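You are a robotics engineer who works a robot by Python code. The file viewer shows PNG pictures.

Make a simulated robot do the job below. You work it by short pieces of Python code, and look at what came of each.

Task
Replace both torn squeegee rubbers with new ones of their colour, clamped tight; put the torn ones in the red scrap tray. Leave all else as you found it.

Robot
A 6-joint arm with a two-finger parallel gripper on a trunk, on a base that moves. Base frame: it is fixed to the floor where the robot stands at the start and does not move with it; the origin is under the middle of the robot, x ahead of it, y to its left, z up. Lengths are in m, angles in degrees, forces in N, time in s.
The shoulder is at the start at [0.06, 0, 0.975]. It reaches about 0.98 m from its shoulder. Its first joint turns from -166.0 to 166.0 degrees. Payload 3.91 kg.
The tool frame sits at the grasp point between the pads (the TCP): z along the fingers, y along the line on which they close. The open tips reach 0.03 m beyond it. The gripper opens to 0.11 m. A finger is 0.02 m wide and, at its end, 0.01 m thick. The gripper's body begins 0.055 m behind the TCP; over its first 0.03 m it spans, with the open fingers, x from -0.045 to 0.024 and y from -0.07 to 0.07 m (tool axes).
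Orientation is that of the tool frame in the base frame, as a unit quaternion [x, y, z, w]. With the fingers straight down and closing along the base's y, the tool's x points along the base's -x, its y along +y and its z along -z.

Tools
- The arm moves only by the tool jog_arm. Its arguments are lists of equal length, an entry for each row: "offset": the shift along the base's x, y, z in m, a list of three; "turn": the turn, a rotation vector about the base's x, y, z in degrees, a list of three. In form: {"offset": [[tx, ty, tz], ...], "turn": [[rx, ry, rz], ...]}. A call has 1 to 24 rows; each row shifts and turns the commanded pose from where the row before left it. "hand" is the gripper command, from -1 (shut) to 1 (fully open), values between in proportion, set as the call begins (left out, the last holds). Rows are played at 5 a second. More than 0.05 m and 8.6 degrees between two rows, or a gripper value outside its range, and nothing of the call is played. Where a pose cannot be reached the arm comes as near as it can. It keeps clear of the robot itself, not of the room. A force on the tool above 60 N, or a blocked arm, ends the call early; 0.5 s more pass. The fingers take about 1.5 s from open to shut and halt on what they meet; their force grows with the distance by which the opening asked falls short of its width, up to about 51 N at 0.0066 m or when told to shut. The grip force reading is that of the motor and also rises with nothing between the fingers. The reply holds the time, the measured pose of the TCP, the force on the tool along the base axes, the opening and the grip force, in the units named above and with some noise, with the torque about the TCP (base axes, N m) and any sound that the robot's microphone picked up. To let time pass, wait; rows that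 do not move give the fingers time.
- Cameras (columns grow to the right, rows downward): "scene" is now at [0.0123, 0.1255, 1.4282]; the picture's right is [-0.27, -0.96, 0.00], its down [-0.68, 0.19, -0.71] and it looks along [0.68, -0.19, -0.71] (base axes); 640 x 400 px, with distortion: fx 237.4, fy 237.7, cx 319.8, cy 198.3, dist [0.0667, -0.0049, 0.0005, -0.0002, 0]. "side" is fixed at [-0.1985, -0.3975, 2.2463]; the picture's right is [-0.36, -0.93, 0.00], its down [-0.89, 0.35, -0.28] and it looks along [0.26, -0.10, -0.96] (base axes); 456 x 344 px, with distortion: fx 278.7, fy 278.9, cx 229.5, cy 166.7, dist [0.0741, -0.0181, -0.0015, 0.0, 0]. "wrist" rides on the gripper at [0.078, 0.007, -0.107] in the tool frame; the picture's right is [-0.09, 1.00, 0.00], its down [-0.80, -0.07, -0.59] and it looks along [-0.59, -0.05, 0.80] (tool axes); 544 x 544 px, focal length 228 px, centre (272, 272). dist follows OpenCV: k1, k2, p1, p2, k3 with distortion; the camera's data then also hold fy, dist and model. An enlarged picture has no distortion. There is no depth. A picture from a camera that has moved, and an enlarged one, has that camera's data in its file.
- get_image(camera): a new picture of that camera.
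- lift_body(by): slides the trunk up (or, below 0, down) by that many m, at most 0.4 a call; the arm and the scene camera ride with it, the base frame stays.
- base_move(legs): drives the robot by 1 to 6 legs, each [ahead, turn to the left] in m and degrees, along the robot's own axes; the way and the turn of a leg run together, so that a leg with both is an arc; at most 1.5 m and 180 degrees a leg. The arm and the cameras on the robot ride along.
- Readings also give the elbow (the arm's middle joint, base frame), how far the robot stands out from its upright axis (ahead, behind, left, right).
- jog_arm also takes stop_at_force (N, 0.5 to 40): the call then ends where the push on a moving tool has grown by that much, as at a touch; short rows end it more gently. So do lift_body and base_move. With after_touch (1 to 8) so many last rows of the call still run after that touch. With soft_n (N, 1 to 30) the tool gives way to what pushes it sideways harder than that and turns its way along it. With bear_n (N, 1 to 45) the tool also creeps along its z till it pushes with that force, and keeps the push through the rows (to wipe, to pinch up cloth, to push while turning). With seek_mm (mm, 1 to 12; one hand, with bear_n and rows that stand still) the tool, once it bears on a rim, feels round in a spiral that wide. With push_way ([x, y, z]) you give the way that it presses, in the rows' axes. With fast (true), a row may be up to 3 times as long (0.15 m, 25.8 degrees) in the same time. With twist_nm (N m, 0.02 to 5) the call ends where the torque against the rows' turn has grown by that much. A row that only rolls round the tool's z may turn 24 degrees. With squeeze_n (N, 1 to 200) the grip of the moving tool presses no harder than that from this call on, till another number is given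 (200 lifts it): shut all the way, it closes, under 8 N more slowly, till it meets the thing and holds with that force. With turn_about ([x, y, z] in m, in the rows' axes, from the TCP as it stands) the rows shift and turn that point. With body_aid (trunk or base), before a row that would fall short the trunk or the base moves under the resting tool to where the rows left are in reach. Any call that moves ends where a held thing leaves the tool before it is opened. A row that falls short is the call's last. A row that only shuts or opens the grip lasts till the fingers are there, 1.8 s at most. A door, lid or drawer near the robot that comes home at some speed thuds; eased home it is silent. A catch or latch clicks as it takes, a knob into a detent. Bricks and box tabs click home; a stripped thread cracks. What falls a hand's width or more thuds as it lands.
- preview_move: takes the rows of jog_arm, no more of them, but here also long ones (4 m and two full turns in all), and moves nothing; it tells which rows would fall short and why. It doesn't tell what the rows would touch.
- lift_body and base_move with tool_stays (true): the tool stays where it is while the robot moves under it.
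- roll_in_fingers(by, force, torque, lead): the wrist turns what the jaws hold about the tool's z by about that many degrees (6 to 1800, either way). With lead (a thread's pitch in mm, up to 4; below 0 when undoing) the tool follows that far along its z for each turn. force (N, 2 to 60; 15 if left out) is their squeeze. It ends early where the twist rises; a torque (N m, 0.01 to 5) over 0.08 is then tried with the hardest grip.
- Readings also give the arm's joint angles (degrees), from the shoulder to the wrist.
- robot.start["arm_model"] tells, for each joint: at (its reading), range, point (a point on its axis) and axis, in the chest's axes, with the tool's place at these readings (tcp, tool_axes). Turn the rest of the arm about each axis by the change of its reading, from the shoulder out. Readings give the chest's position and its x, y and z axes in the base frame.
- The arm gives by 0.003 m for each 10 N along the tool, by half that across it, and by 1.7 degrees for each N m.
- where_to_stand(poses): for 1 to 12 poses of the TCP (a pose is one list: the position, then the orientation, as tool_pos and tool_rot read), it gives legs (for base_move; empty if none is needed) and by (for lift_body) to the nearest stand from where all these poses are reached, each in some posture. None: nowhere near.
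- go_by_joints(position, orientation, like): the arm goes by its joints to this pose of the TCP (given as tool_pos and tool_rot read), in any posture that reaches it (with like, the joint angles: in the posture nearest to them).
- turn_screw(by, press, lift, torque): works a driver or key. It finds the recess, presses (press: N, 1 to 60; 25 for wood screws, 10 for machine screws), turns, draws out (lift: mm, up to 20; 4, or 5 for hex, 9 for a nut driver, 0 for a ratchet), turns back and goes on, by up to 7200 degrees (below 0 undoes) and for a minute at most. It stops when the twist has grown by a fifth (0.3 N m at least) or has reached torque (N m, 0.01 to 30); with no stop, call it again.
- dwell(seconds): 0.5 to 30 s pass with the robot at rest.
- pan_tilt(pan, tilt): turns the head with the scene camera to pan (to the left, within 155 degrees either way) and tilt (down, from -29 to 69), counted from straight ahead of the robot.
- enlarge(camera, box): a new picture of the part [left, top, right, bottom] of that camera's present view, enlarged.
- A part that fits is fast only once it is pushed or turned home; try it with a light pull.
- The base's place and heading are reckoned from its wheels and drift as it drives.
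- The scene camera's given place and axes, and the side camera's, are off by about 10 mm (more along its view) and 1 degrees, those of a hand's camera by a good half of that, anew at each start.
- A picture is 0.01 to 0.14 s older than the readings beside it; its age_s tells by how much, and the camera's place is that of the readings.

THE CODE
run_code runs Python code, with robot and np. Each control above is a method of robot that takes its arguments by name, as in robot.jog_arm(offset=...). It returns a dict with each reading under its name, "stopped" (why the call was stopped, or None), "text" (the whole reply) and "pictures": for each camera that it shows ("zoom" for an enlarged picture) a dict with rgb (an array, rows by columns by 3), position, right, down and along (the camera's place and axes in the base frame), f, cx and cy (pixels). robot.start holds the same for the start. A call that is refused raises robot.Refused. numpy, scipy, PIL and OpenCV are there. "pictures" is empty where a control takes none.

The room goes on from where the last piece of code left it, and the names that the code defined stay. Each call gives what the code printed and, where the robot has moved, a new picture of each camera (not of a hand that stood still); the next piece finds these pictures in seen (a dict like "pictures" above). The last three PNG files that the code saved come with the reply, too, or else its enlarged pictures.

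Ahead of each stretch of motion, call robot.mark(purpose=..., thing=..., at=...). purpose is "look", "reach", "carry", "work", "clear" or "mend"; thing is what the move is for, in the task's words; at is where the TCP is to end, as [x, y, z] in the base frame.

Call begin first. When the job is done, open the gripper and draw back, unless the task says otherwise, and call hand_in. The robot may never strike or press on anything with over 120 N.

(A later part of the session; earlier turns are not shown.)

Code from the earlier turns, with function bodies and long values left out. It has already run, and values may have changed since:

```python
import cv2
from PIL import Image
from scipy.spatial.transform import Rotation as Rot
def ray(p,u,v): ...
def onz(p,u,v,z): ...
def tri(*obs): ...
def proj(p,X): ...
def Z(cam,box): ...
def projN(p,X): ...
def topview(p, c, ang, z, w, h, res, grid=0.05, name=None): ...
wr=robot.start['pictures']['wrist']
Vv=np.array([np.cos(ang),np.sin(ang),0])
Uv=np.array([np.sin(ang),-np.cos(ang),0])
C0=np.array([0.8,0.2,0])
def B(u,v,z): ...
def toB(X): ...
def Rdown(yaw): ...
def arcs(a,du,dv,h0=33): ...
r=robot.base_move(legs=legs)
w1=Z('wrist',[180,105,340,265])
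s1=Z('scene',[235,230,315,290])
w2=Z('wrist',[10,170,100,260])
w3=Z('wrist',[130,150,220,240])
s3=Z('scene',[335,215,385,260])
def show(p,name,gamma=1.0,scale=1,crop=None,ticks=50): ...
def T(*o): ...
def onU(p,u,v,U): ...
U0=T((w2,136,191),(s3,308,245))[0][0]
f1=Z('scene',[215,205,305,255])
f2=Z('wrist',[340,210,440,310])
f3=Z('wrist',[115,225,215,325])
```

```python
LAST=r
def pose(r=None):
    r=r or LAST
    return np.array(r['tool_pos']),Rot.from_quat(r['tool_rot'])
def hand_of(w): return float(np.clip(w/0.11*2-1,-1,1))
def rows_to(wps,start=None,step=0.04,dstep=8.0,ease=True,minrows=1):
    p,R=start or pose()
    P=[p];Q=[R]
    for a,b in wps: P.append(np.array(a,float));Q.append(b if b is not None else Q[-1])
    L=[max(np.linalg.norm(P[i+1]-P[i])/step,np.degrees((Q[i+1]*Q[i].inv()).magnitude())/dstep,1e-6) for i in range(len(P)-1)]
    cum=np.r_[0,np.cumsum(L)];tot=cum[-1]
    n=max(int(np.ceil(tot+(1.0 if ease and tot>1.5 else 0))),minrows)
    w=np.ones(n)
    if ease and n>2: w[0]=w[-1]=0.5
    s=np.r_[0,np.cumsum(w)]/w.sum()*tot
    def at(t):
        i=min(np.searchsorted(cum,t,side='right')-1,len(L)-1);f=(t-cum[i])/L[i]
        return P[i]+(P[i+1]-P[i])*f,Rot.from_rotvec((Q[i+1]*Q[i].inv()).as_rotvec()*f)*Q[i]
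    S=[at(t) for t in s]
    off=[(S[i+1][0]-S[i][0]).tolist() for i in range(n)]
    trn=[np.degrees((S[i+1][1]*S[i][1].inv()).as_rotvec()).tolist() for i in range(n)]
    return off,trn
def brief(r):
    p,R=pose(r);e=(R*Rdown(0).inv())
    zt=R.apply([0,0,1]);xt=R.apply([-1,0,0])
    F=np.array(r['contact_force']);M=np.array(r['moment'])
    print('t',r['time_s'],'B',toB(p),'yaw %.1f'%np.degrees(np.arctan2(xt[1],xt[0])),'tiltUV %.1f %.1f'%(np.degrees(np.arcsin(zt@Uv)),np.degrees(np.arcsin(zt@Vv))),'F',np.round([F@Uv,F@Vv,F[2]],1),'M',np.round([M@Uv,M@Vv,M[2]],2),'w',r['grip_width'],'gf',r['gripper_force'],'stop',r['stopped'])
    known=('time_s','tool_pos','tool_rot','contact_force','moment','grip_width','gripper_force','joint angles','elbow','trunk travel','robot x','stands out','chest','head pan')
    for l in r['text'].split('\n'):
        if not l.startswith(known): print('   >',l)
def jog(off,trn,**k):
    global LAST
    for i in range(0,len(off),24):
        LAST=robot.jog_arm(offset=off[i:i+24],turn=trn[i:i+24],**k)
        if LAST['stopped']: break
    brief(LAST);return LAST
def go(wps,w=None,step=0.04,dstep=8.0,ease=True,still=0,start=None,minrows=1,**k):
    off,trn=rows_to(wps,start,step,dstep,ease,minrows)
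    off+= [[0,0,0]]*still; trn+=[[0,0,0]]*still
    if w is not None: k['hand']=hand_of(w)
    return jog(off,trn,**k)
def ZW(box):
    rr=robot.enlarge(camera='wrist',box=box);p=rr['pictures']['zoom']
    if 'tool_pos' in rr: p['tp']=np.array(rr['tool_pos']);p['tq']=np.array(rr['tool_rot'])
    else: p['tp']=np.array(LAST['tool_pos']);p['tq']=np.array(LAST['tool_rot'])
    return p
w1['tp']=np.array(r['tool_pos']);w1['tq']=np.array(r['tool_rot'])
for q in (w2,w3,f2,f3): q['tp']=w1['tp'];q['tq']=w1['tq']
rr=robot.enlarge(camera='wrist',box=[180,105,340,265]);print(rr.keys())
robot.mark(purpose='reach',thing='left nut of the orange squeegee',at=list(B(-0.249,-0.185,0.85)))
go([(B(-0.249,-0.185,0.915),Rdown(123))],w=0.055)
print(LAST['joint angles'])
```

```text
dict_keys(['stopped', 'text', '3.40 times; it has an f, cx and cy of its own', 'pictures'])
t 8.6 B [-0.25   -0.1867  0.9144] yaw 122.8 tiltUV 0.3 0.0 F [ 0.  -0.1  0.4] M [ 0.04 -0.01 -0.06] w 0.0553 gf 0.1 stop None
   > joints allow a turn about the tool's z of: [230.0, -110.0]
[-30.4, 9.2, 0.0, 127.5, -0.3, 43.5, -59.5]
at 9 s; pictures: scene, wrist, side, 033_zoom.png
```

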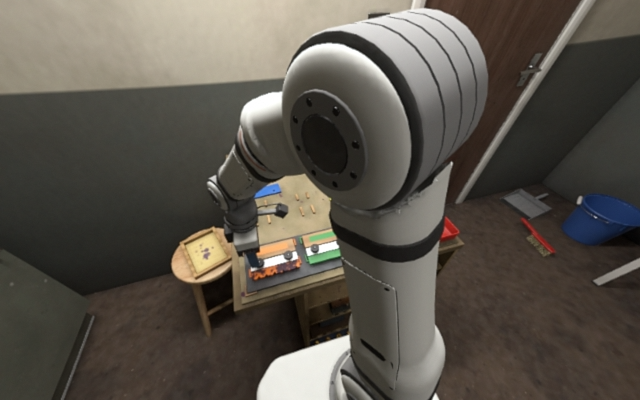

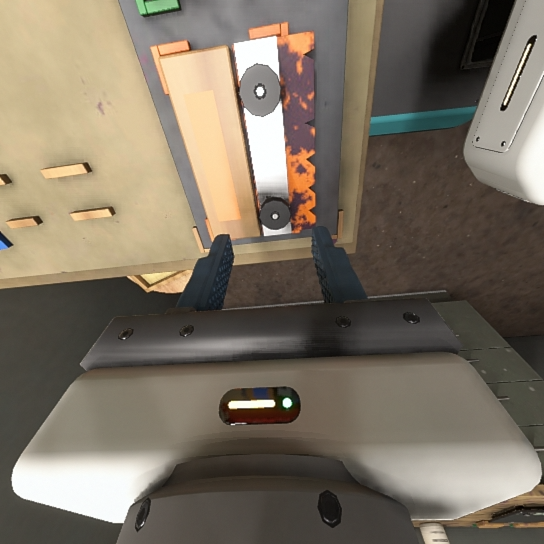

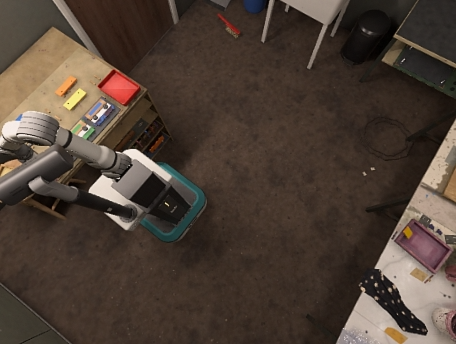

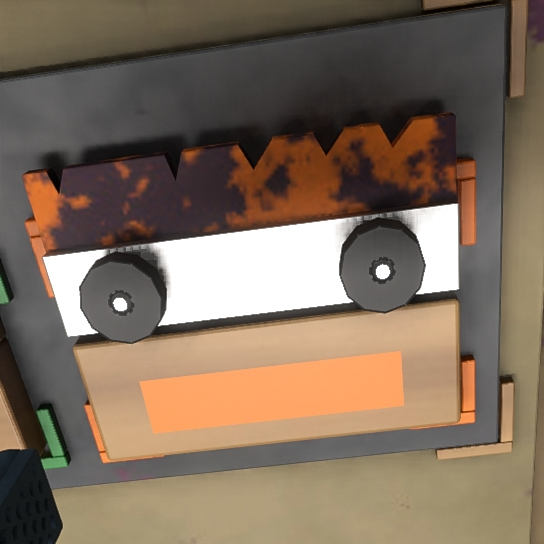

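```python
x1=ZW([205,165,335,295]);x2=ZW([200,15,330,145]);x3=ZW([140,20,340,250])
show(x1,'a.png',0.7,2);show(x2,'b.png',0.7,2);show(x3,'c.png',0.8,2)
print(x1['position'],x1['right'],x1['down'],x1['along'],x1['f'])
```

```text
[0.5446 0.2385 1.0231] [-0.8845 -0.4666  0.0022] [-0.3752  0.7141  0.5911] [-0.2774  0.5219 -0.8066] 955.2
at 9 s; pictures: a.png, b.png, c.png
```

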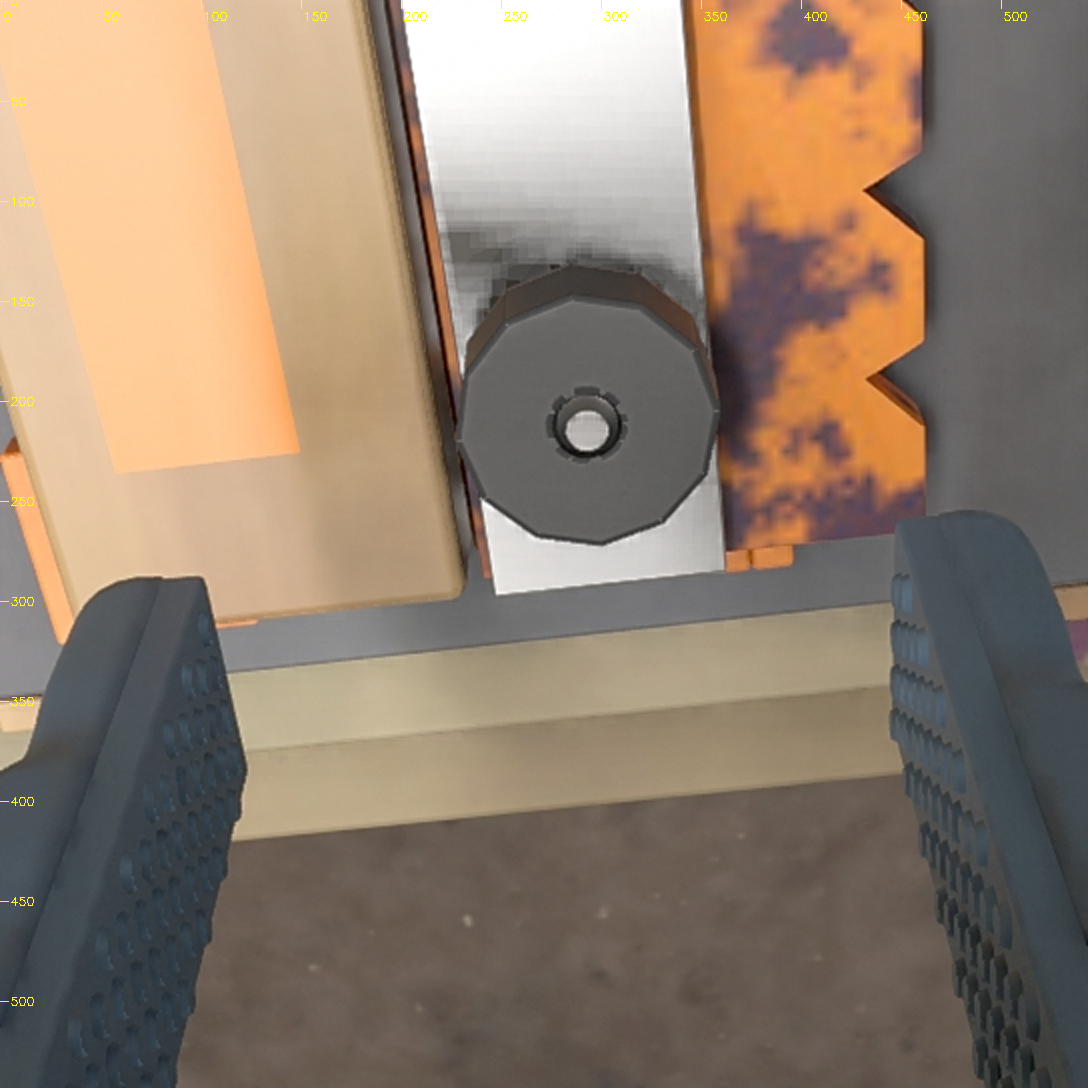

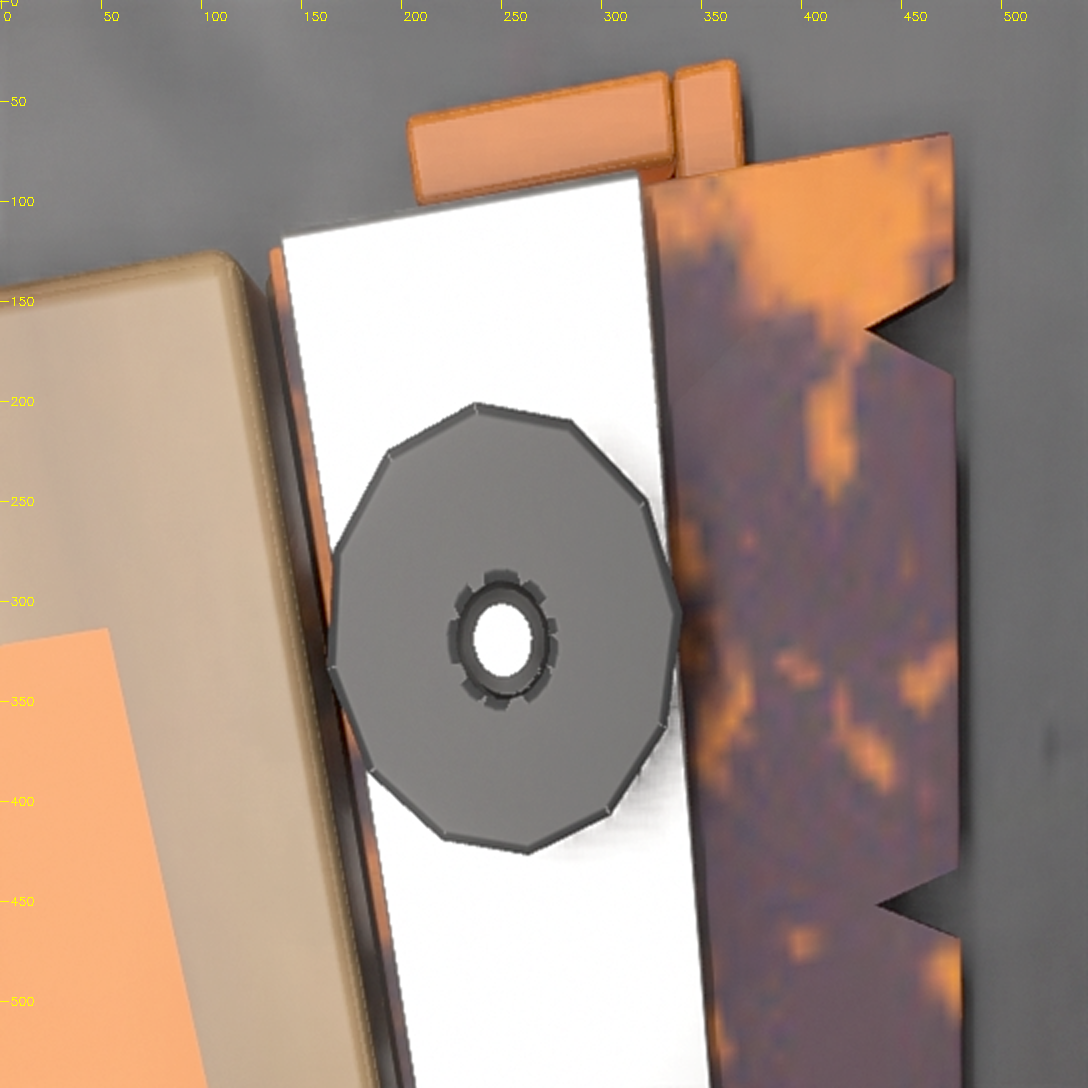

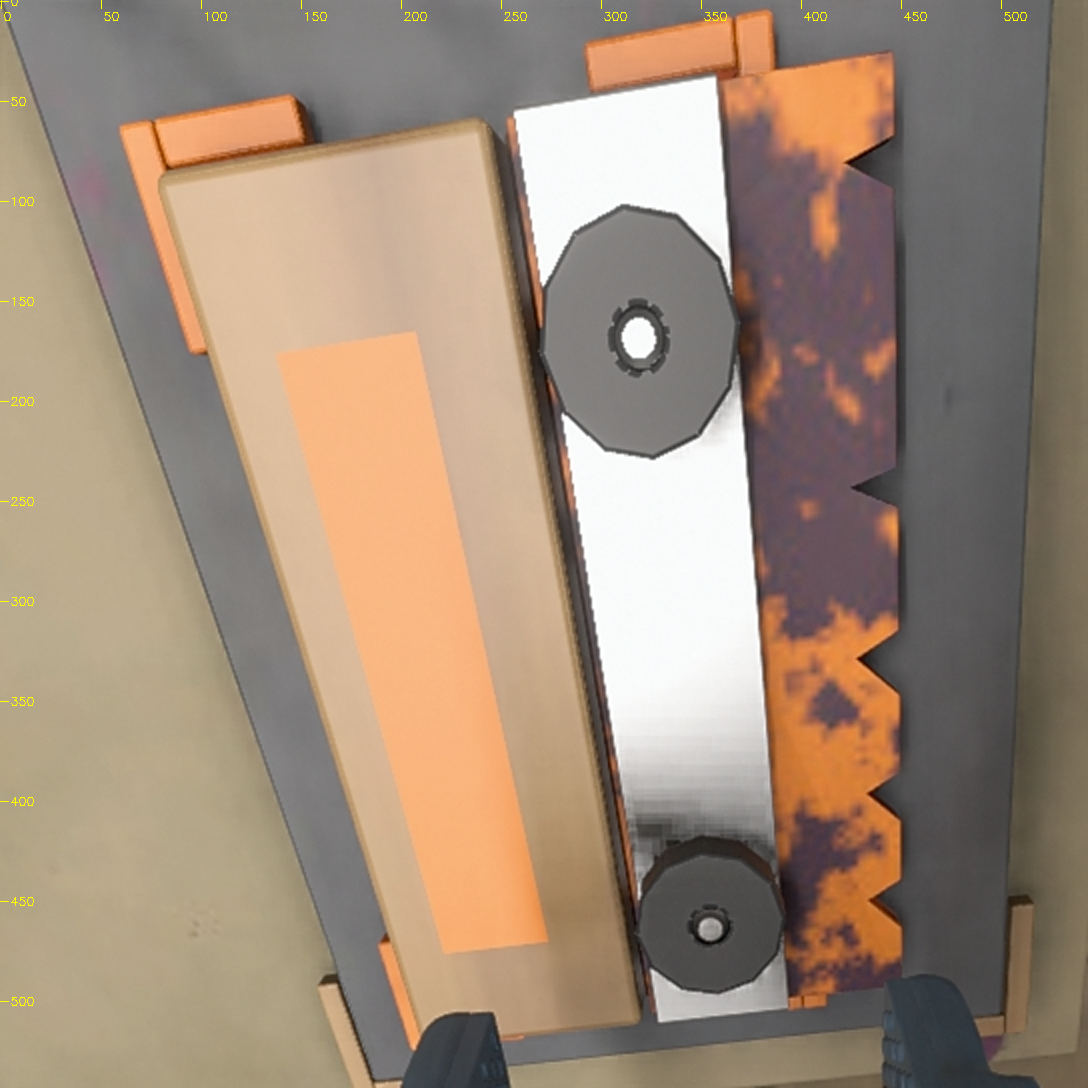

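```python
show(w1,'a.png',0.7,2)
print(w1['position'],w1['f'],w1['cx'],w1['cy'],w1['tp'],w1['tq'],x1['tp'],x1['tq'])
for i in range(4):
    p=robot.get_image(camera='wrist');print(p['pictures']['wrist']['position'],p['pictures']['wrist']['along'],p.keys())
```

```text
[0.4592 0.2533 1.0853] 776.1 312.8 567.8 [0.5294 0.2886 0.9773] [-0.282  0.96   0.     0.001] [0.5073 0.308  0.9144] [ 0.878 -0.479  0.002  0.001]
[0.5446 0.2385 1.0231] [-0.2774  0.5219 -0.8066] dict_keys(['stopped', 'text', 'taken', 'pictures'])
[0.5446 0.2385 1.0231] [-0.2774  0.5219 -0.8066] dict_keys(['stopped', 'text', 'taken', 'pictures'])
[0.5446 0.2385 1.0231] [-0.2774  0.5219 -0.8066] dict_keys(['stopped', 'text', 'taken', 'pictures'])
[0.5446 0.2385 1.0231] [-0.2774  0.5219 -0.8066] dict_keys(['stopped', 'text', 'taken', 'pictures'])
at 9 s; pictures: a.png
```

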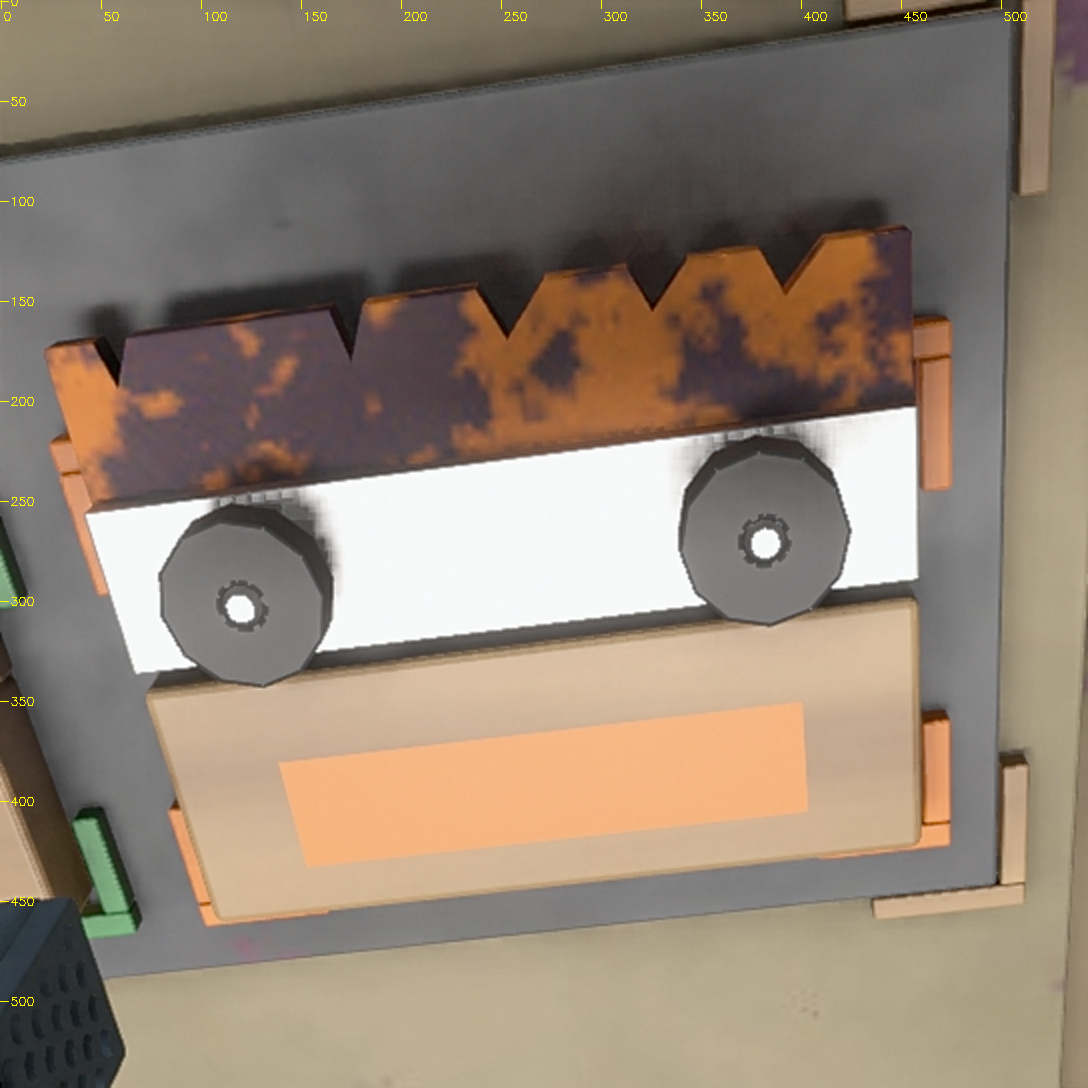

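```python
from scipy.optimize import least_squares
def camR(p): return np.stack([p['right'],p['down'],p['along']],1)
# nominal camera in tool frame
def nomcam(p):
    Rt=Rot.from_quat(p['tq']).as_matrix();return Rt.T@(p['position']-p['tp']),Rt.T@camR(p)
print(nomcam(w1),nomcam(x1))
CT=(nomcam(w1)[0]+nomcam(x1)[0])/2
CR=Rot.from_matrix((nomcam(w1)[1]+nomcam(x1)[1])/2).as_matrix()
def s2(X,Y,sc=2,x0=0,y0=0): return (X/sc-0.5+x0,Y/sc-0.5+y0)
OBS=[]  # (stand, pic, name, u, v)
def add(st,p,sc,x0=0,y0=0,**k):
    for n,(X,Y) in k.items(): OBS.append((st,p,n)+s2(X,Y,sc,x0,y0))
add(0,w1,2,oSL=(766,543),oSR=(240,608),obFL=(915,407),obBL=(918,579),obFR=(86,513),obBR=(135,673),olFL=(802,703),olBL=(808,811),olFR=(279,763),olBR=(307,866),on1=(119,387),on2=(351,361),on3=(508,339),on4=(653,310),on5=(785,294))
add(1,x1,2,oSL=(587,431),obBL=(496,595),obFL=(724,570),olFL=(299,453),olBL=(116,473),on4=(863,190),on5=(865,378))
add(1,x2,2,oSR=(503,640),obBR=(283,238),obFR=(638,176),olFR=(108,629),on1=(864,329),on2=(876,905))
add(1,x3,2,olBR=(278,354),on3=(856,659))
FOB=[(x1,s2(205,578),1,-0.0553/2),(x1,s2(247,772),-1,-0.0553/2),(x1,s2(895,521),1,0.0553/2),(x1,s2(890,712),-1,0.0553/2),
     (f2,s2(107,114,1.5),1,0.0551),(f2,s2(81,312,1.5),-1,0.0551),(f3,s2(618,98,1.5),1,-0.0551),(f3,s2(681,285,1.5),-1,-0.0551)]
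LEVEL=[['obFL','obBL','obFR','obBR'],['olFL','olBL','olFR','olBR'],['on1','on2','on3','on4','on5'],['oSL','oSR']]
DEL=np.zeros(6)
def fix(p,d=None,e=None):
    d=DEL if d is None else d
    q=dict(p);R=camR(p);R2=R@Rot.from_rotvec(d[3:]).as_matrix();t=p['position']+R@d[:3]
    if e is not None: R2=Rot.from_rotvec(e[3:]).as_matrix()@R2;t=t+e[:3]
    q['position']=t;q['right'],q['down'],q['along']=R2.T;return q
def toolcam(p,d=None):
    q=dict(p);q['position']=CT;q['right'],q['down'],q['along']=CR.T;return fix(q,d)
def bundle(verbose=True):
    global DEL,PT,FG,STE
    names=sorted({o[2] for o in OBS if len({q[0] for q in OBS if q[2]==o[2]})>1});ns=max(o[0] for o in OBS)+1
    obs=[o for o in OBS if o[2] in names]
    P0=np.array([tri(*[(fix(o[1]),o[3],o[4]) for o in obs if o[2]==n])[0] for n in names])
    def res(x):
        d=x[:6];fg=x[6:9];E=x[9:9+6*ns].reshape(ns,6);P=dict(zip(names,x[9+6*ns:].reshape(-1,3)))
        r=[d[:3]/0.005,d[3:]/0.01,(fg-[0.0098,0.0295,0])/[0.0005,0.0007,0.0004],(E/([0.0003]*3+[0.0015]*3)).ravel()]
        for st,p,n,u,v in obs: r.append((proj(fix(p,d,E[st]),P[n])-[u,v])/0.7)
        for p,uv,sx,y in FOB: r.append((proj(toolcam(p,d),[sx*fg[0],y+np.sign(y)*fg[2],fg[1]])-uv)/1.5)
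        for L in LEVEL:
            z=np.array([P[n][2] for n in L if n in P])
            if len(z)>1: r.append((z-z.mean())/0.0003)
        return np.concatenate(r)
    s=least_squares(res,np.r_[DEL,0.0098,0.0295,0,np.zeros(6*ns),P0.ravel()],x_scale=0.001)
    DEL=s.x[:6];FG=s.x[6:9];STE=s.x[9:9+6*ns].reshape(ns,6);PT=dict(zip(names,s.x[9+6*ns:].reshape(-1,3)))
    sd=np.sqrt(np.diag(np.linalg.inv(s.jac.T@s.jac)))
    print('del',DEL[:3]*1000,np.degrees(DEL[3:]),'sd',sd[:3]*1000,np.degrees(sd[3:6]),'fg',FG,'cost',2*s.cost,len(s.fun)-len(s.x))
    if verbose:
        for i,n in enumerate(names): print(n,toB(PT[n]),np.round(sd[9+6*ns+3*i:][:3]*1000,1))
bundle()
```

```text
(array([ 0.0779,  0.0082, -0.1082]), array([[-0.0871, -0.8008, -0.5925],
       [ 0.9962, -0.0698, -0.0521],
       [ 0.0004, -0.5948,  0.8039]])) (array([ 0.0791,  0.0062, -0.1083]), array([[-0.0864, -0.8009, -0.5926],
       [ 0.9963, -0.0711, -0.0491],
       [-0.0027, -0.5947,  0.804 ]]))
del [ 0.8045  1.9272 -3.6616] [-0.0904 -0.3488  0.0729] sd [0.644  0.7789 0.915 ] [0.2379 0.207  0.0883] fg [0.0094 0.0296 0.0005] cost 20.28449360045726 46
oSL [-0.244  -0.189   0.8517] [0.3 0.5 1.4]
oSR [-0.164  -0.1869  0.8517] [0.5 0.5 1.4]
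obBL [-0.2689 -0.1767  0.8359] [0.4 0.6 1.6]
obBR [-0.1395 -0.1735  0.836 ] [0.6 0.6 1.6]
obFL [-0.2681 -0.2022  0.8359] [0.4 0.5 1.6]
obFR [-0.1388 -0.199   0.8359] [0.5 0.6 1.6]
olBL [-0.2503 -0.1381  0.8364] [0.5 0.7 1.6]
olBR [-0.1603 -0.1359  0.8364] [0.7 0.5 1.7]
olFL [-0.2499 -0.158   0.8365] [0.4 0.6 1.6]
olFR [-0.1598 -0.1557  0.8364] [0.6 0.5 1.6]
on1 [-0.1477 -0.2154  0.8309] [0.4 0.6 1.5]
on2 [-0.184  -0.2158  0.8311] [0.4 0.5 1.5]
on3 [-0.2079 -0.2164  0.831 ] [0.4 0.4 1.5]
on4 [-0.2299 -0.2182  0.8309] [0.4 0.4 1.5]
on5 [-0.2496 -0.2184  0.8309] [0.4 0.5 1.5]
at 9 s; pictures: none, as the robot has not moved
```

```python
for i in range(4):
    d=robot.dwell(seconds=0.5);p=robot.get_image(camera='wrist')['pictures']['wrist']
    print(d['tool_pos'],d['tool_rot'],d['joint angles'],d['contact_force'],d['grip_width'],p['position'],p['along'],d['chest position'])
```

```text
[0.5073, 0.3078, 0.9146] [0.878, -0.479, 0.003, 0.0] [-30.4, 9.2, 0.0, 127.5, -0.3, 43.5, -59.3] [0.1, 0.1, 0.2] 0.0553 [0.5445 0.2382 1.0232] [-0.2759  0.5232 -0.8063] [0.2842, -0.0649, 0.9747]
[0.5073, 0.3078, 0.9147] [0.878, -0.479, 0.003, 0.0] [-30.4, 9.2, 0.0, 127.5, -0.3, 43.5, -59.3] [-0.7, 0.1, 0.0] 0.0553 [0.5443 0.2391 1.0231] [-0.2725  0.5241 -0.8069] [0.2842, -0.0648, 0.9747]
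[0.5073, 0.3079, 0.9145] [0.88, -0.475, 0.002, 0.001] [-30.4, 9.2, 0.0, 127.5, -0.3, 43.5, -59.8] [0.0, -0.1, 0.1] 0.0553 [0.5447 0.2397 1.023 ] [-0.2786  0.5215 -0.8065] [0.2842, -0.0648, 0.9747]
[0.5073, 0.3079, 0.9145] [0.88, -0.475, 0.002, 0.002] [-30.4, 9.2, 0.0, 127.5, -0.3, 43.5, -59.8] [0.0, 0.8, 0.3] 0.0553 [0.5447 0.2397 1.023 ] [-0.2784  0.5215 -0.8065] [0.2842, -0.0648, 0.9747]
at 11 s; pictures: scene, wrist, side
```

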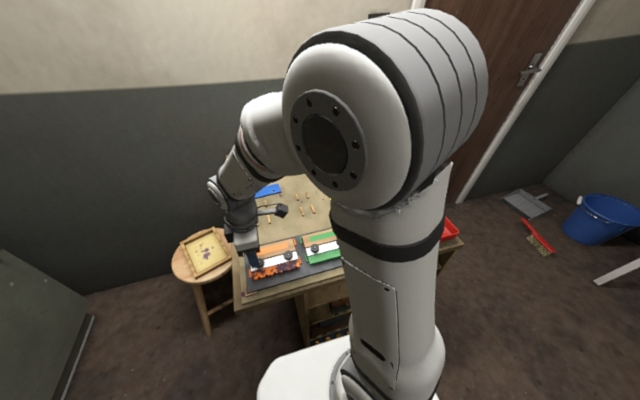

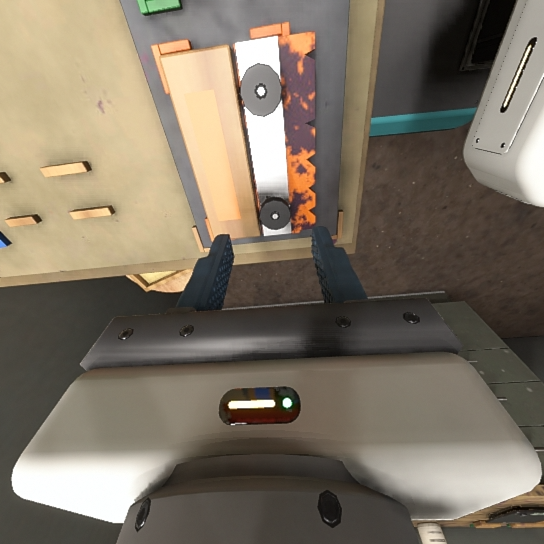

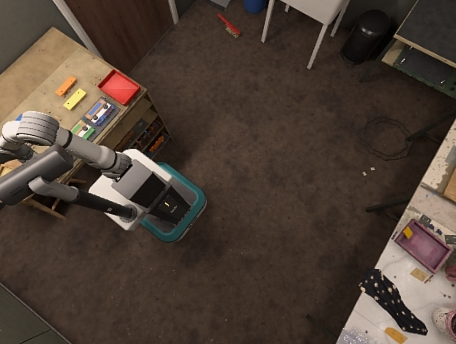

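```python
LAST=d
CT=np.array([0.0785,0.0072,-0.1075])
CR=Rot.from_matrix([nomcam(w1)[1],nomcam(x1)[1],Rot.from_quat(robot.start['tool_rot']).as_matrix().T@camR(wr),Rot.from_quat(d['tool_rot']).as_matrix().T@camR(p)]).mean().as_matrix()
def retool(p):
    if 'pos0' not in p: p['pos0']=p['position'].copy();p['R0']=camR(p).copy()
    Rt=Rot.from_quat(p['tq'])
    Rc=Rot.from_matrix([Rt.as_matrix()@CR,p['R0']]).mean(weights=[0.6,0.4]).as_matrix()
    p['position']=p['tp']+Rc@CR.T@CT
    p['right'],p['down'],p['along']=Rc.T
    return p
for q in (w1,w2,w3,f2,f3,x1,x2,x3): retool(q)
def ZW(box):
    p=robot.enlarge(camera='wrist',box=box)['pictures']['zoom']
    p['tp']=np.array(LAST['tool_pos']);p['tq']=np.array(LAST['tool_rot']);p['w']=LAST['grip_width']
    retool(p)
    e=np.linalg.norm(p['position']-p['pos0'])
    if e>0.003: print('WARN camera pose differs',e)
    return p
bundle()
a=PT['obFR']-PT['obFL']+PT['obBR']-PT['obBL']+PT['oSR']-PT['oSL']+PT['olFR']-PT['olFL']
print(np.degrees(np.arctan2(a[1],a[0]))+90)
```

```text
del [ 0.5925  2.4605 -4.5842] [-0.0317 -0.1896  0.0882] sd [0.6466 0.7809 0.916 ] [0.2382 0.2075 0.0884] fg [0.0094 0.0296 0.0006] cost 22.62687983793608 46
oSL [-0.2439 -0.1899  0.8527] [0.3 0.5 1.4]
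oSR [-0.1642 -0.1878  0.8527] [0.5 0.5 1.4]
obBL [-0.2687 -0.1776  0.8367] [0.4 0.6 1.6]
obBR [-0.1397 -0.1744  0.8368] [0.6 0.6 1.6]
obFL [-0.268  -0.2031  0.8367] [0.4 0.5 1.6]
obFR [-0.139  -0.1999  0.8367] [0.5 0.6 1.6]
olBL [-0.2503 -0.1392  0.8373] [0.5 0.7 1.6]
olBR [-0.1605 -0.1369  0.8373] [0.7 0.5 1.7]
olFL [-0.2498 -0.159   0.8373] [0.4 0.6 1.6]
olFR [-0.16   -0.1566  0.8373] [0.6 0.5 1.7]
on1 [-0.1479 -0.2162  0.8318] [0.4 0.6 1.5]
on2 [-0.1841 -0.2166  0.832 ] [0.4 0.5 1.5]
on3 [-0.2079 -0.2173  0.8319] [0.4 0.4 1.5]
on4 [-0.2299 -0.219   0.8319] [0.4 0.4 1.5]
on5 [-0.2494 -0.2192  0.8318] [0.4 0.5 1.5]
34.46891981966553
at 11 s; pictures: none, as the robot has not moved
```

```python
ang=np.radians(34.47);Vv=np.array([np.cos(ang),np.sin(ang),0]);Uv=np.array([np.sin(ang),-np.cos(ang),0])
C0=(PT['oSL']+PT['oSR'])/2;C0[2]=0
YA=34.47+90
for n in PT: print(n,toB(PT[n]))
TIP=0.0296
print('knob top from nut R outline')
for uv in [(477,404),(572,421),(646,501),(682,612),(666,728),(609,816),(528,853),(443,839),(371,771),(328,667),(334,553),(388,453)]:
    print(toB(onz(fix(x2),*s2(*uv),0.8515)),end='')
robot.mark(purpose='reach',thing='left nut of the orange squeegee',at=list(B(-0.04,0,0.841+TIP)))
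go([(B(-0.04,0,0.895),Rdown(YA)),(B(-0.04,0,0.8415+TIP),Rdown(YA))],w=0.04,step=0.02,still=1)
y1=ZW([205,175,335,305]);show(y1,'a.png',0.7,2)
y2=ZW([190,0,340,150]);show(y2,'b.png',0.7,2)
```

```text
oSL [-0.0399 -0.      0.8527]
oSR [0.0399 0.     0.8527]
obBL [-0.0644  0.0129  0.8367]
obBR [0.0647 0.0129 0.8368]
obFL [-0.0643 -0.0126  0.8367]
obFR [ 0.0647 -0.0127  0.8367]
olBL [-0.0449  0.0508  0.8373]
olBR [0.0449 0.0508 0.8373]
olFL [-0.045   0.0311  0.8373]
olFR [0.0449 0.0311 0.8373]
on1 [ 0.0555 -0.0287  0.8318]
on2 [ 0.0192 -0.0282  0.832 ]
on3 [-0.0046 -0.0283  0.8319]
on4 [-0.0266 -0.0295  0.8319]
on5 [-0.0461 -0.0292  0.8318]
knob top from nut R outline
[ 0.0525 -0.0002  0.8515][ 0.0508 -0.0065  0.8515][ 0.0461 -0.0111  0.8515][ 0.0398 -0.013   0.8515][ 0.0333 -0.0112  0.8515][ 0.0285 -0.0064  0.8515][0.0269 0.     0.8515][0.0286 0.0063 0.8515][0.0333 0.0109 0.8515][0.0398 0.0129 0.8515][0.046  0.0111 0.8515][0.0507 0.0064 0.8515]t 11.9 B [-0.0397 -0.0006  0.8722] yaw 124.2 tiltUV -0.2 0.1 F [1.  0.3 0.6] M [0.02 0.01 0.04] w 0.0403 gf 0.1 stop None
   > joints allow a turn about the tool's z of: [230.0, -110.0]
at 12 s; pictures: scene, wrist, side, a.png, b.png
```

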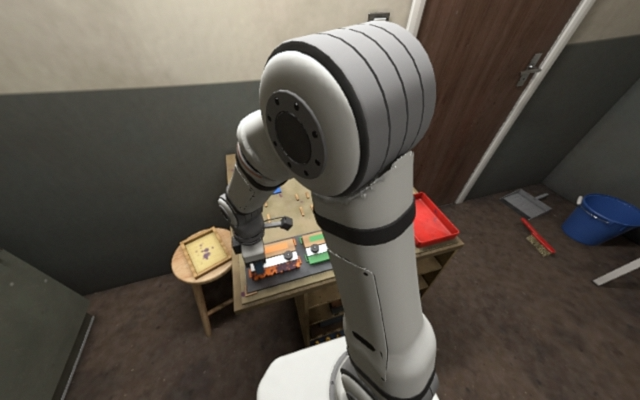

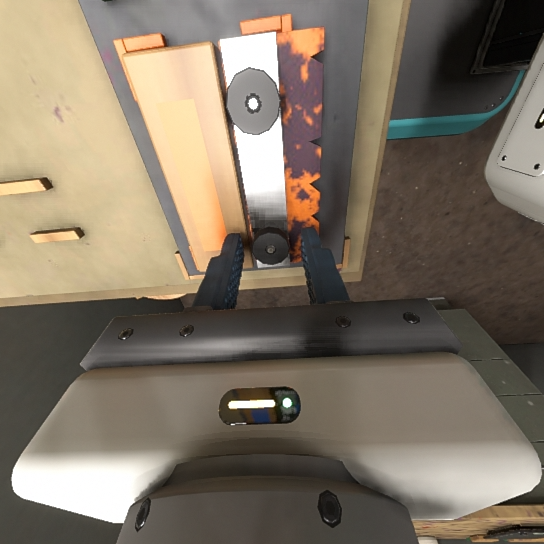

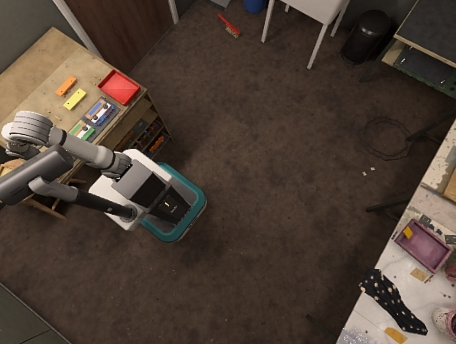

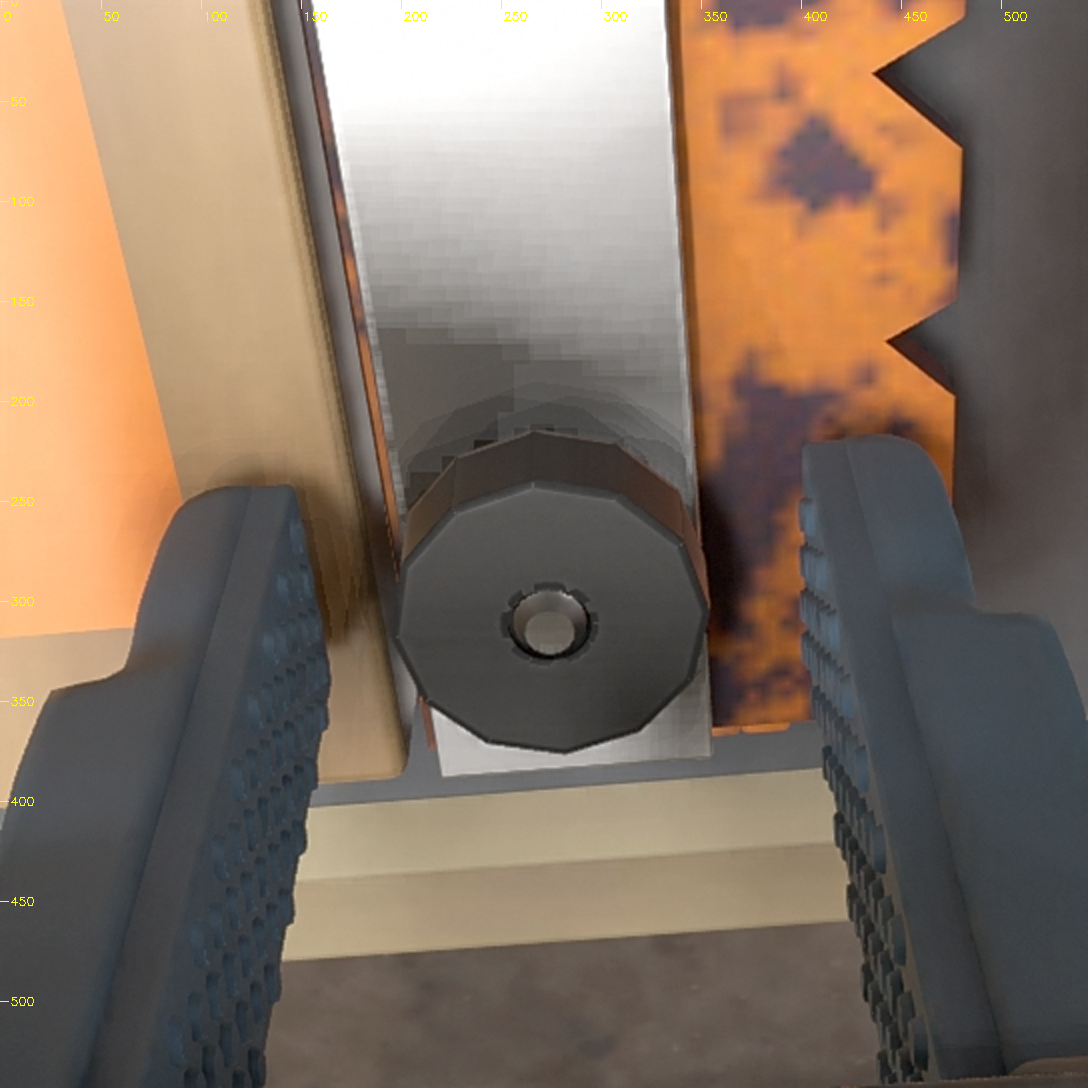

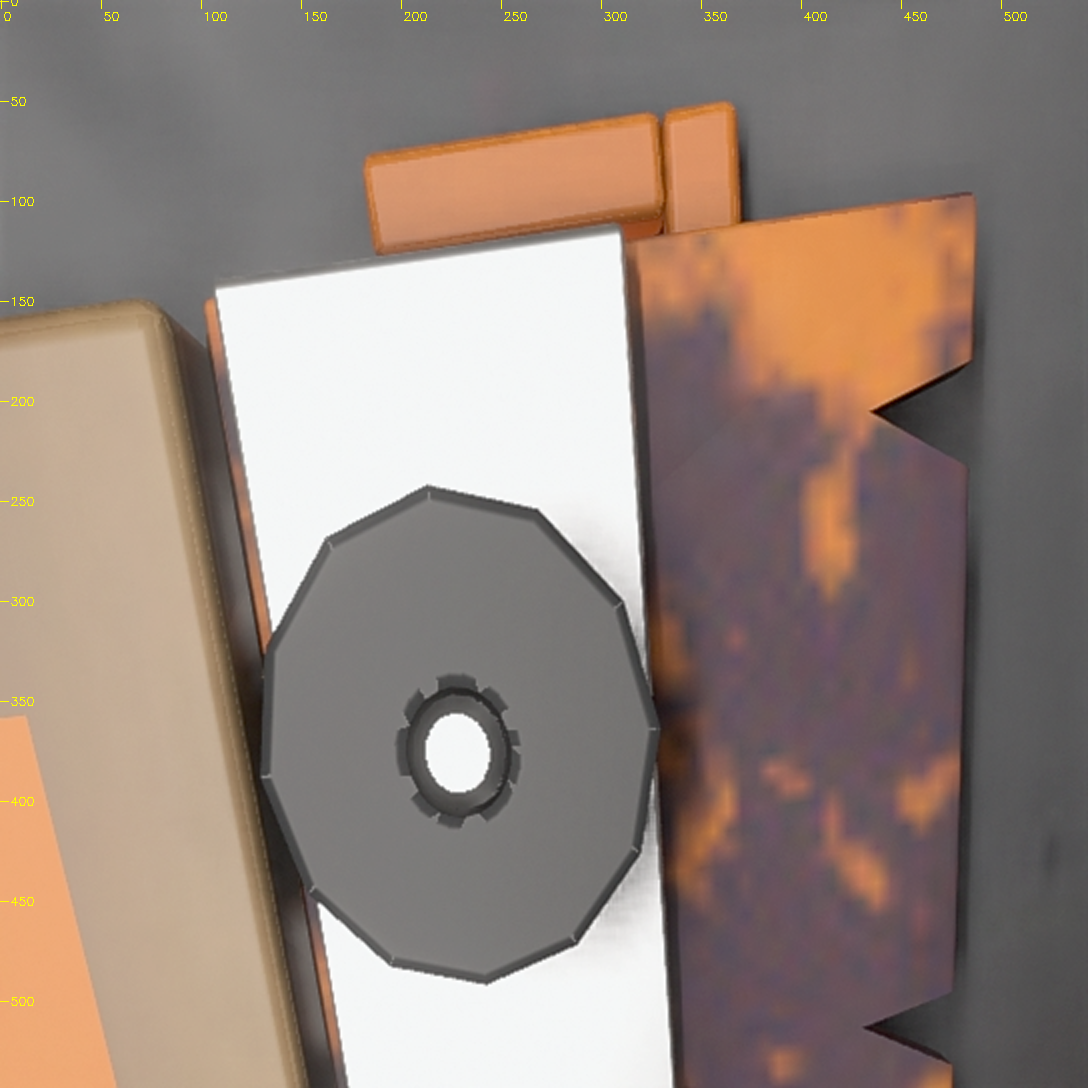

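```python
add(2,y1,2,oSL=(549,631),obBL=(442,776),obFL=(711,755),on4=(872,74),on5=(886,341))
add(2,y2,2,oSR=(458,752),obBR=(215,289),obFR=(620,229),olFR=(27,716),on1=(869,411),on2=(862,1027))
FOB+=[(y1,s2(295,486),1,-0.0403/2),(y1,s2(331,683),-1,-0.0403/2),(y1,s2(803,445),1,0.0403/2)]
bundle()
print(toB(LAST['tool_pos']))
for uv in [(535,483),(709,613),(565,753),(396,637)]:
    print(toB(onz(fix(y1),*s2(*uv),0.851)),end='')
print()
def onU(p,u,v,U):
    o,d=ray(p,u,v);t=(U-(o-C0)@Uv)/(d@Uv);return toB(o+t*d)
print('knob top/bottom',onU(fix(y1),*s2(535,483),-0.0399+0.013),onU(fix(y1),*s2(535,432),-0.0399+0.013))
q=fix(w2);U0=toB(onz(q,136,191,PT['obFL'][2]))[0]
for n,uv in dict(barFT=(136,191),barFB=(158,183),barBT=(232,317),barBB=(251,306),rubBT=(258,313),rubBB=(282,300),ledgeBT=(288,305),ledgeBB=(313,291),ledgeFT=(185,163),hT=(246,334),hB=(314,297),hBT=(385,518)).items():
    print(n,onU(q,*uv,U0))
print('locator top outer / bottom',onU(q,289,240,U0-0.0065),onU(q,307,229,U0-0.0065))
zr=PT['on1'][2]
print('rubber',toB(onz(fix(y2),*s2(206,301),zr)),toB(onz(fix(y2),*s2(974,195),zr)),'handle front',toB(onz(fix(y2),*s2(170,330),zr+0.003)))
```

```text
del [ 9.0199 14.5799  1.0819] [ 4.5195 -2.9283 -0.5388] sd [0.4169 0.6289 0.7986] [0.1739 0.1389 0.0828] fg [ 0.0089  0.0295 -0.0001] cost 17648.507996594253 74
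oSL [-0.0384 -0.0019  0.8553] [0.3 0.4 1.1]
oSR [ 0.0395 -0.0028  0.8551] [0.3 0.4 1.2]
obBL [-0.0627  0.012   0.8341] [0.3 0.5 1.2]
obBR [0.0682 0.0115 0.833 ] [0.5 0.4 1.2]
obFL [-0.0631 -0.0134  0.8336] [0.3 0.4 1.2]
obFR [ 0.0676 -0.0156  0.8331] [0.4 0.5 1.2]
olBL [-0.0438  0.0506  0.8278] [0.4 0.5 1.4]
olBR [0.0488 0.0515 0.8276] [0.6 0.4 1.4]
olFL [-0.044   0.0305  0.8277] [0.3 0.5 1.4]
olFR [0.0482 0.0323 0.8283] [0.5 0.4 1.4]
on1 [ 0.0639 -0.0341  0.7978] [0.4 0.6 1.4]
on2 [ 0.0202 -0.0321  0.7995] [0.3 0.4 1.4]
on3 [-0.0029 -0.0303  0.7967] [0.3 0.4 1.4]
on4 [-0.0223 -0.0326  0.7915] [0.3 0.4 1.4]
on5 [-0.0465 -0.0322  0.7933] [0.4 0.4 1.4]
[-0.0397 -0.0006  0.8722]
[-0.029  -0.0012  0.851 ][-0.0411 -0.0136  0.851 ][-0.0528 -0.0008  0.851 ][-0.041   0.0115  0.851 ]
knob top/bottom [-0.0269 -0.0018  0.8561] [-0.0269 -0.0011  0.8457]
barFT [ 0.2686 -0.0231  0.8336]
barFB [ 0.2686 -0.0234  0.8287]
barBT [0.2686 0.0034 0.8318]
barBB [0.2686 0.0028 0.8268]
rubBT [0.2686 0.0045 0.8263]
rubBB [0.2686 0.0039 0.8199]
ledgeBT [0.2686 0.0052 0.8194]
ledgeBB [0.2686 0.0045 0.8124]
ledgeFT [ 0.2686 -0.0254  0.8213]
hT [0.2686 0.0073 0.8313]
hB [0.2686 0.0056 0.8129]
hBT [0.2686 0.0524 0.8284]
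locator top outer / bottom [ 0.2621 -0.0073  0.8166] [ 0.2621 -0.0082  0.8114]
rubber [0.075  0.0203 0.7978] [ 0.0732 -0.0428  0.7978] handle front [0.0729 0.0231 0.8008]
at 12 s; pictures: none, as the robot has not moved
```

```python
OBS[:]=[(o[0],o[1],{'on4':'on3','on5':'on4'}.get(o[2],o[2]) if o[1] is y1 else o[2],o[3],o[4]) for o in OBS]
DEL=np.zeros(6)
bundle()
print(toB(LAST['tool_pos']))
for uv in [(535,483),(709,613),(565,753),(396,637)]:
    print(toB(onz(fix(y1),*s2(*uv),0.851)),end='')
print()
print('knob top/bottom',onU(fix(y1),*s2(535,483),-0.0399+0.013),onU(fix(y1),*s2(535,432),-0.0399+0.013))
q=fix(w2);U0=toB(onz(q,136,191,PT['obFL'][2]))[0]
for n,uv in dict(barFT=(136,191),barFB=(158,183),barBT=(232,317),barBB=(251,306),rubBT=(258,313),rubBB=(282,300),ledgeBT=(288,305),ledgeBB=(313,291),ledgeFT=(185,163),hT=(246,334),hB=(314,297),hBT=(385,518)).items():
    print(n,onU(q,*uv,U0))
print('locator top outer / bottom',onU(q,289,240,U0-0.0065),onU(q,307,229,U0-0.0065))
zr=PT['on1'][2]
print('rubber',toB(onz(fix(y2),*s2(206,301),zr)),toB(onz(fix(y2),*s2(974,195),zr)),'handle front',toB(onz(fix(y2),*s2(170,330),zr+0.003)))
```

```text
del [ 0.7706  2.0929 -4.642 ] [-0.1555 -0.2479  0.0817] sd [0.5702 0.6861 0.8058] [0.1953 0.1864 0.0849] fg [0.0095 0.0296 0.0006] cost 31.71802350320636 74
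oSL [-0.0396 -0.      0.8532] [0.3 0.4 1. ]
oSR [0.0399 0.     0.8534] [0.3 0.4 1.1]
obBL [-0.0639  0.0128  0.8377] [0.3 0.5 1.1]
obBR [0.0645 0.0128 0.8379] [0.4 0.4 1.2]
obFL [-0.0638 -0.0126  0.8378] [0.3 0.4 1.1]
obFR [ 0.0646 -0.0126  0.8377] [0.4 0.4 1.2]
olBL [-0.0446  0.0506  0.8383] [0.3 0.5 1.2]
olBR [0.0448 0.0506 0.8383] [0.5 0.4 1.2]
olFL [-0.0446  0.0309  0.8384] [0.3 0.5 1.2]
olFR [0.0448 0.0309 0.8383] [0.4 0.4 1.2]
on1 [ 0.0554 -0.0286  0.8329] [0.3 0.4 1.1]
on2 [ 0.0193 -0.0281  0.8331] [0.3 0.4 1.1]
on3 [-0.0045 -0.0282  0.8331] [0.3 0.3 1.1]
on4 [-0.0263 -0.0294  0.833 ] [0.3 0.3 1.1]
on5 [-0.0458 -0.0291  0.8329] [0.3 0.4 1.1]
[-0.0397 -0.0006  0.8722]
[-0.0275 -0.0001  0.851 ][-0.0403 -0.0129  0.851 ][-0.053 -0.     0.851][-0.0402  0.0126  0.851 ]
knob top/bottom [-0.0269 -0.0002  0.8521] [-0.0269 -0.0001  0.8432]
barFT [ 0.2508 -0.012   0.8378]
barFB [ 0.2508 -0.0118  0.833 ]
barBT [0.2508 0.0134 0.8377]
barBB [0.2508 0.0133 0.8328]
rubBT [0.2508 0.0149 0.8325]
rubBB [0.2508 0.0149 0.8262]
ledgeBT [0.2508 0.0162 0.8257]
ledgeBB [0.2508 0.0162 0.8188]
ledgeFT [ 0.2508 -0.0131  0.8256]
hT [0.2508 0.0171 0.8376]
hB [0.2508 0.0173 0.8195]
hBT [0.2508 0.0606 0.8377]
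locator top outer / bottom [0.2443 0.0043 0.8227] [0.2443 0.004  0.8175]
rubber [0.0651 0.0144 0.8329] [ 0.065  -0.0351  0.8329] handle front [0.0635 0.0166 0.8359]
at 12 s; pictures: none, as the robot has not moved
```

```python
robot.mark(purpose='work',thing='left nut of the orange squeegee',at=list(B(-0.04,0,0.875)))
try:
    LAST=robot.roll_in_fingers(by=-1080,force=25,torque=1.0,lead=-1.0);brief(LAST);print(LAST['joint angles'])
except robot.Refused as e: print('refused',e)
y3=ZW([205,175,335,305]);show(y3,'a.png',0.7,2)
```

```text
t 85.1 B [-0.0382  0.0018  0.8796] yaw -146.4 tiltUV -0.3 -0.9 F [ 0.4 -0.1 -0.3] M [-0.02  0.01 -0.05] w 0.0391 gf 0.0 stop None
   > mean force: [-0.06, 0.04, -0.42]
   > fingers rolled: -990.0
   > strokes: 7
[-29.4, 12.8, 0.0, 130.2, 0.9, 37.6, -152.2]
at 85 s; pictures: scene, wrist, side, a.png
```

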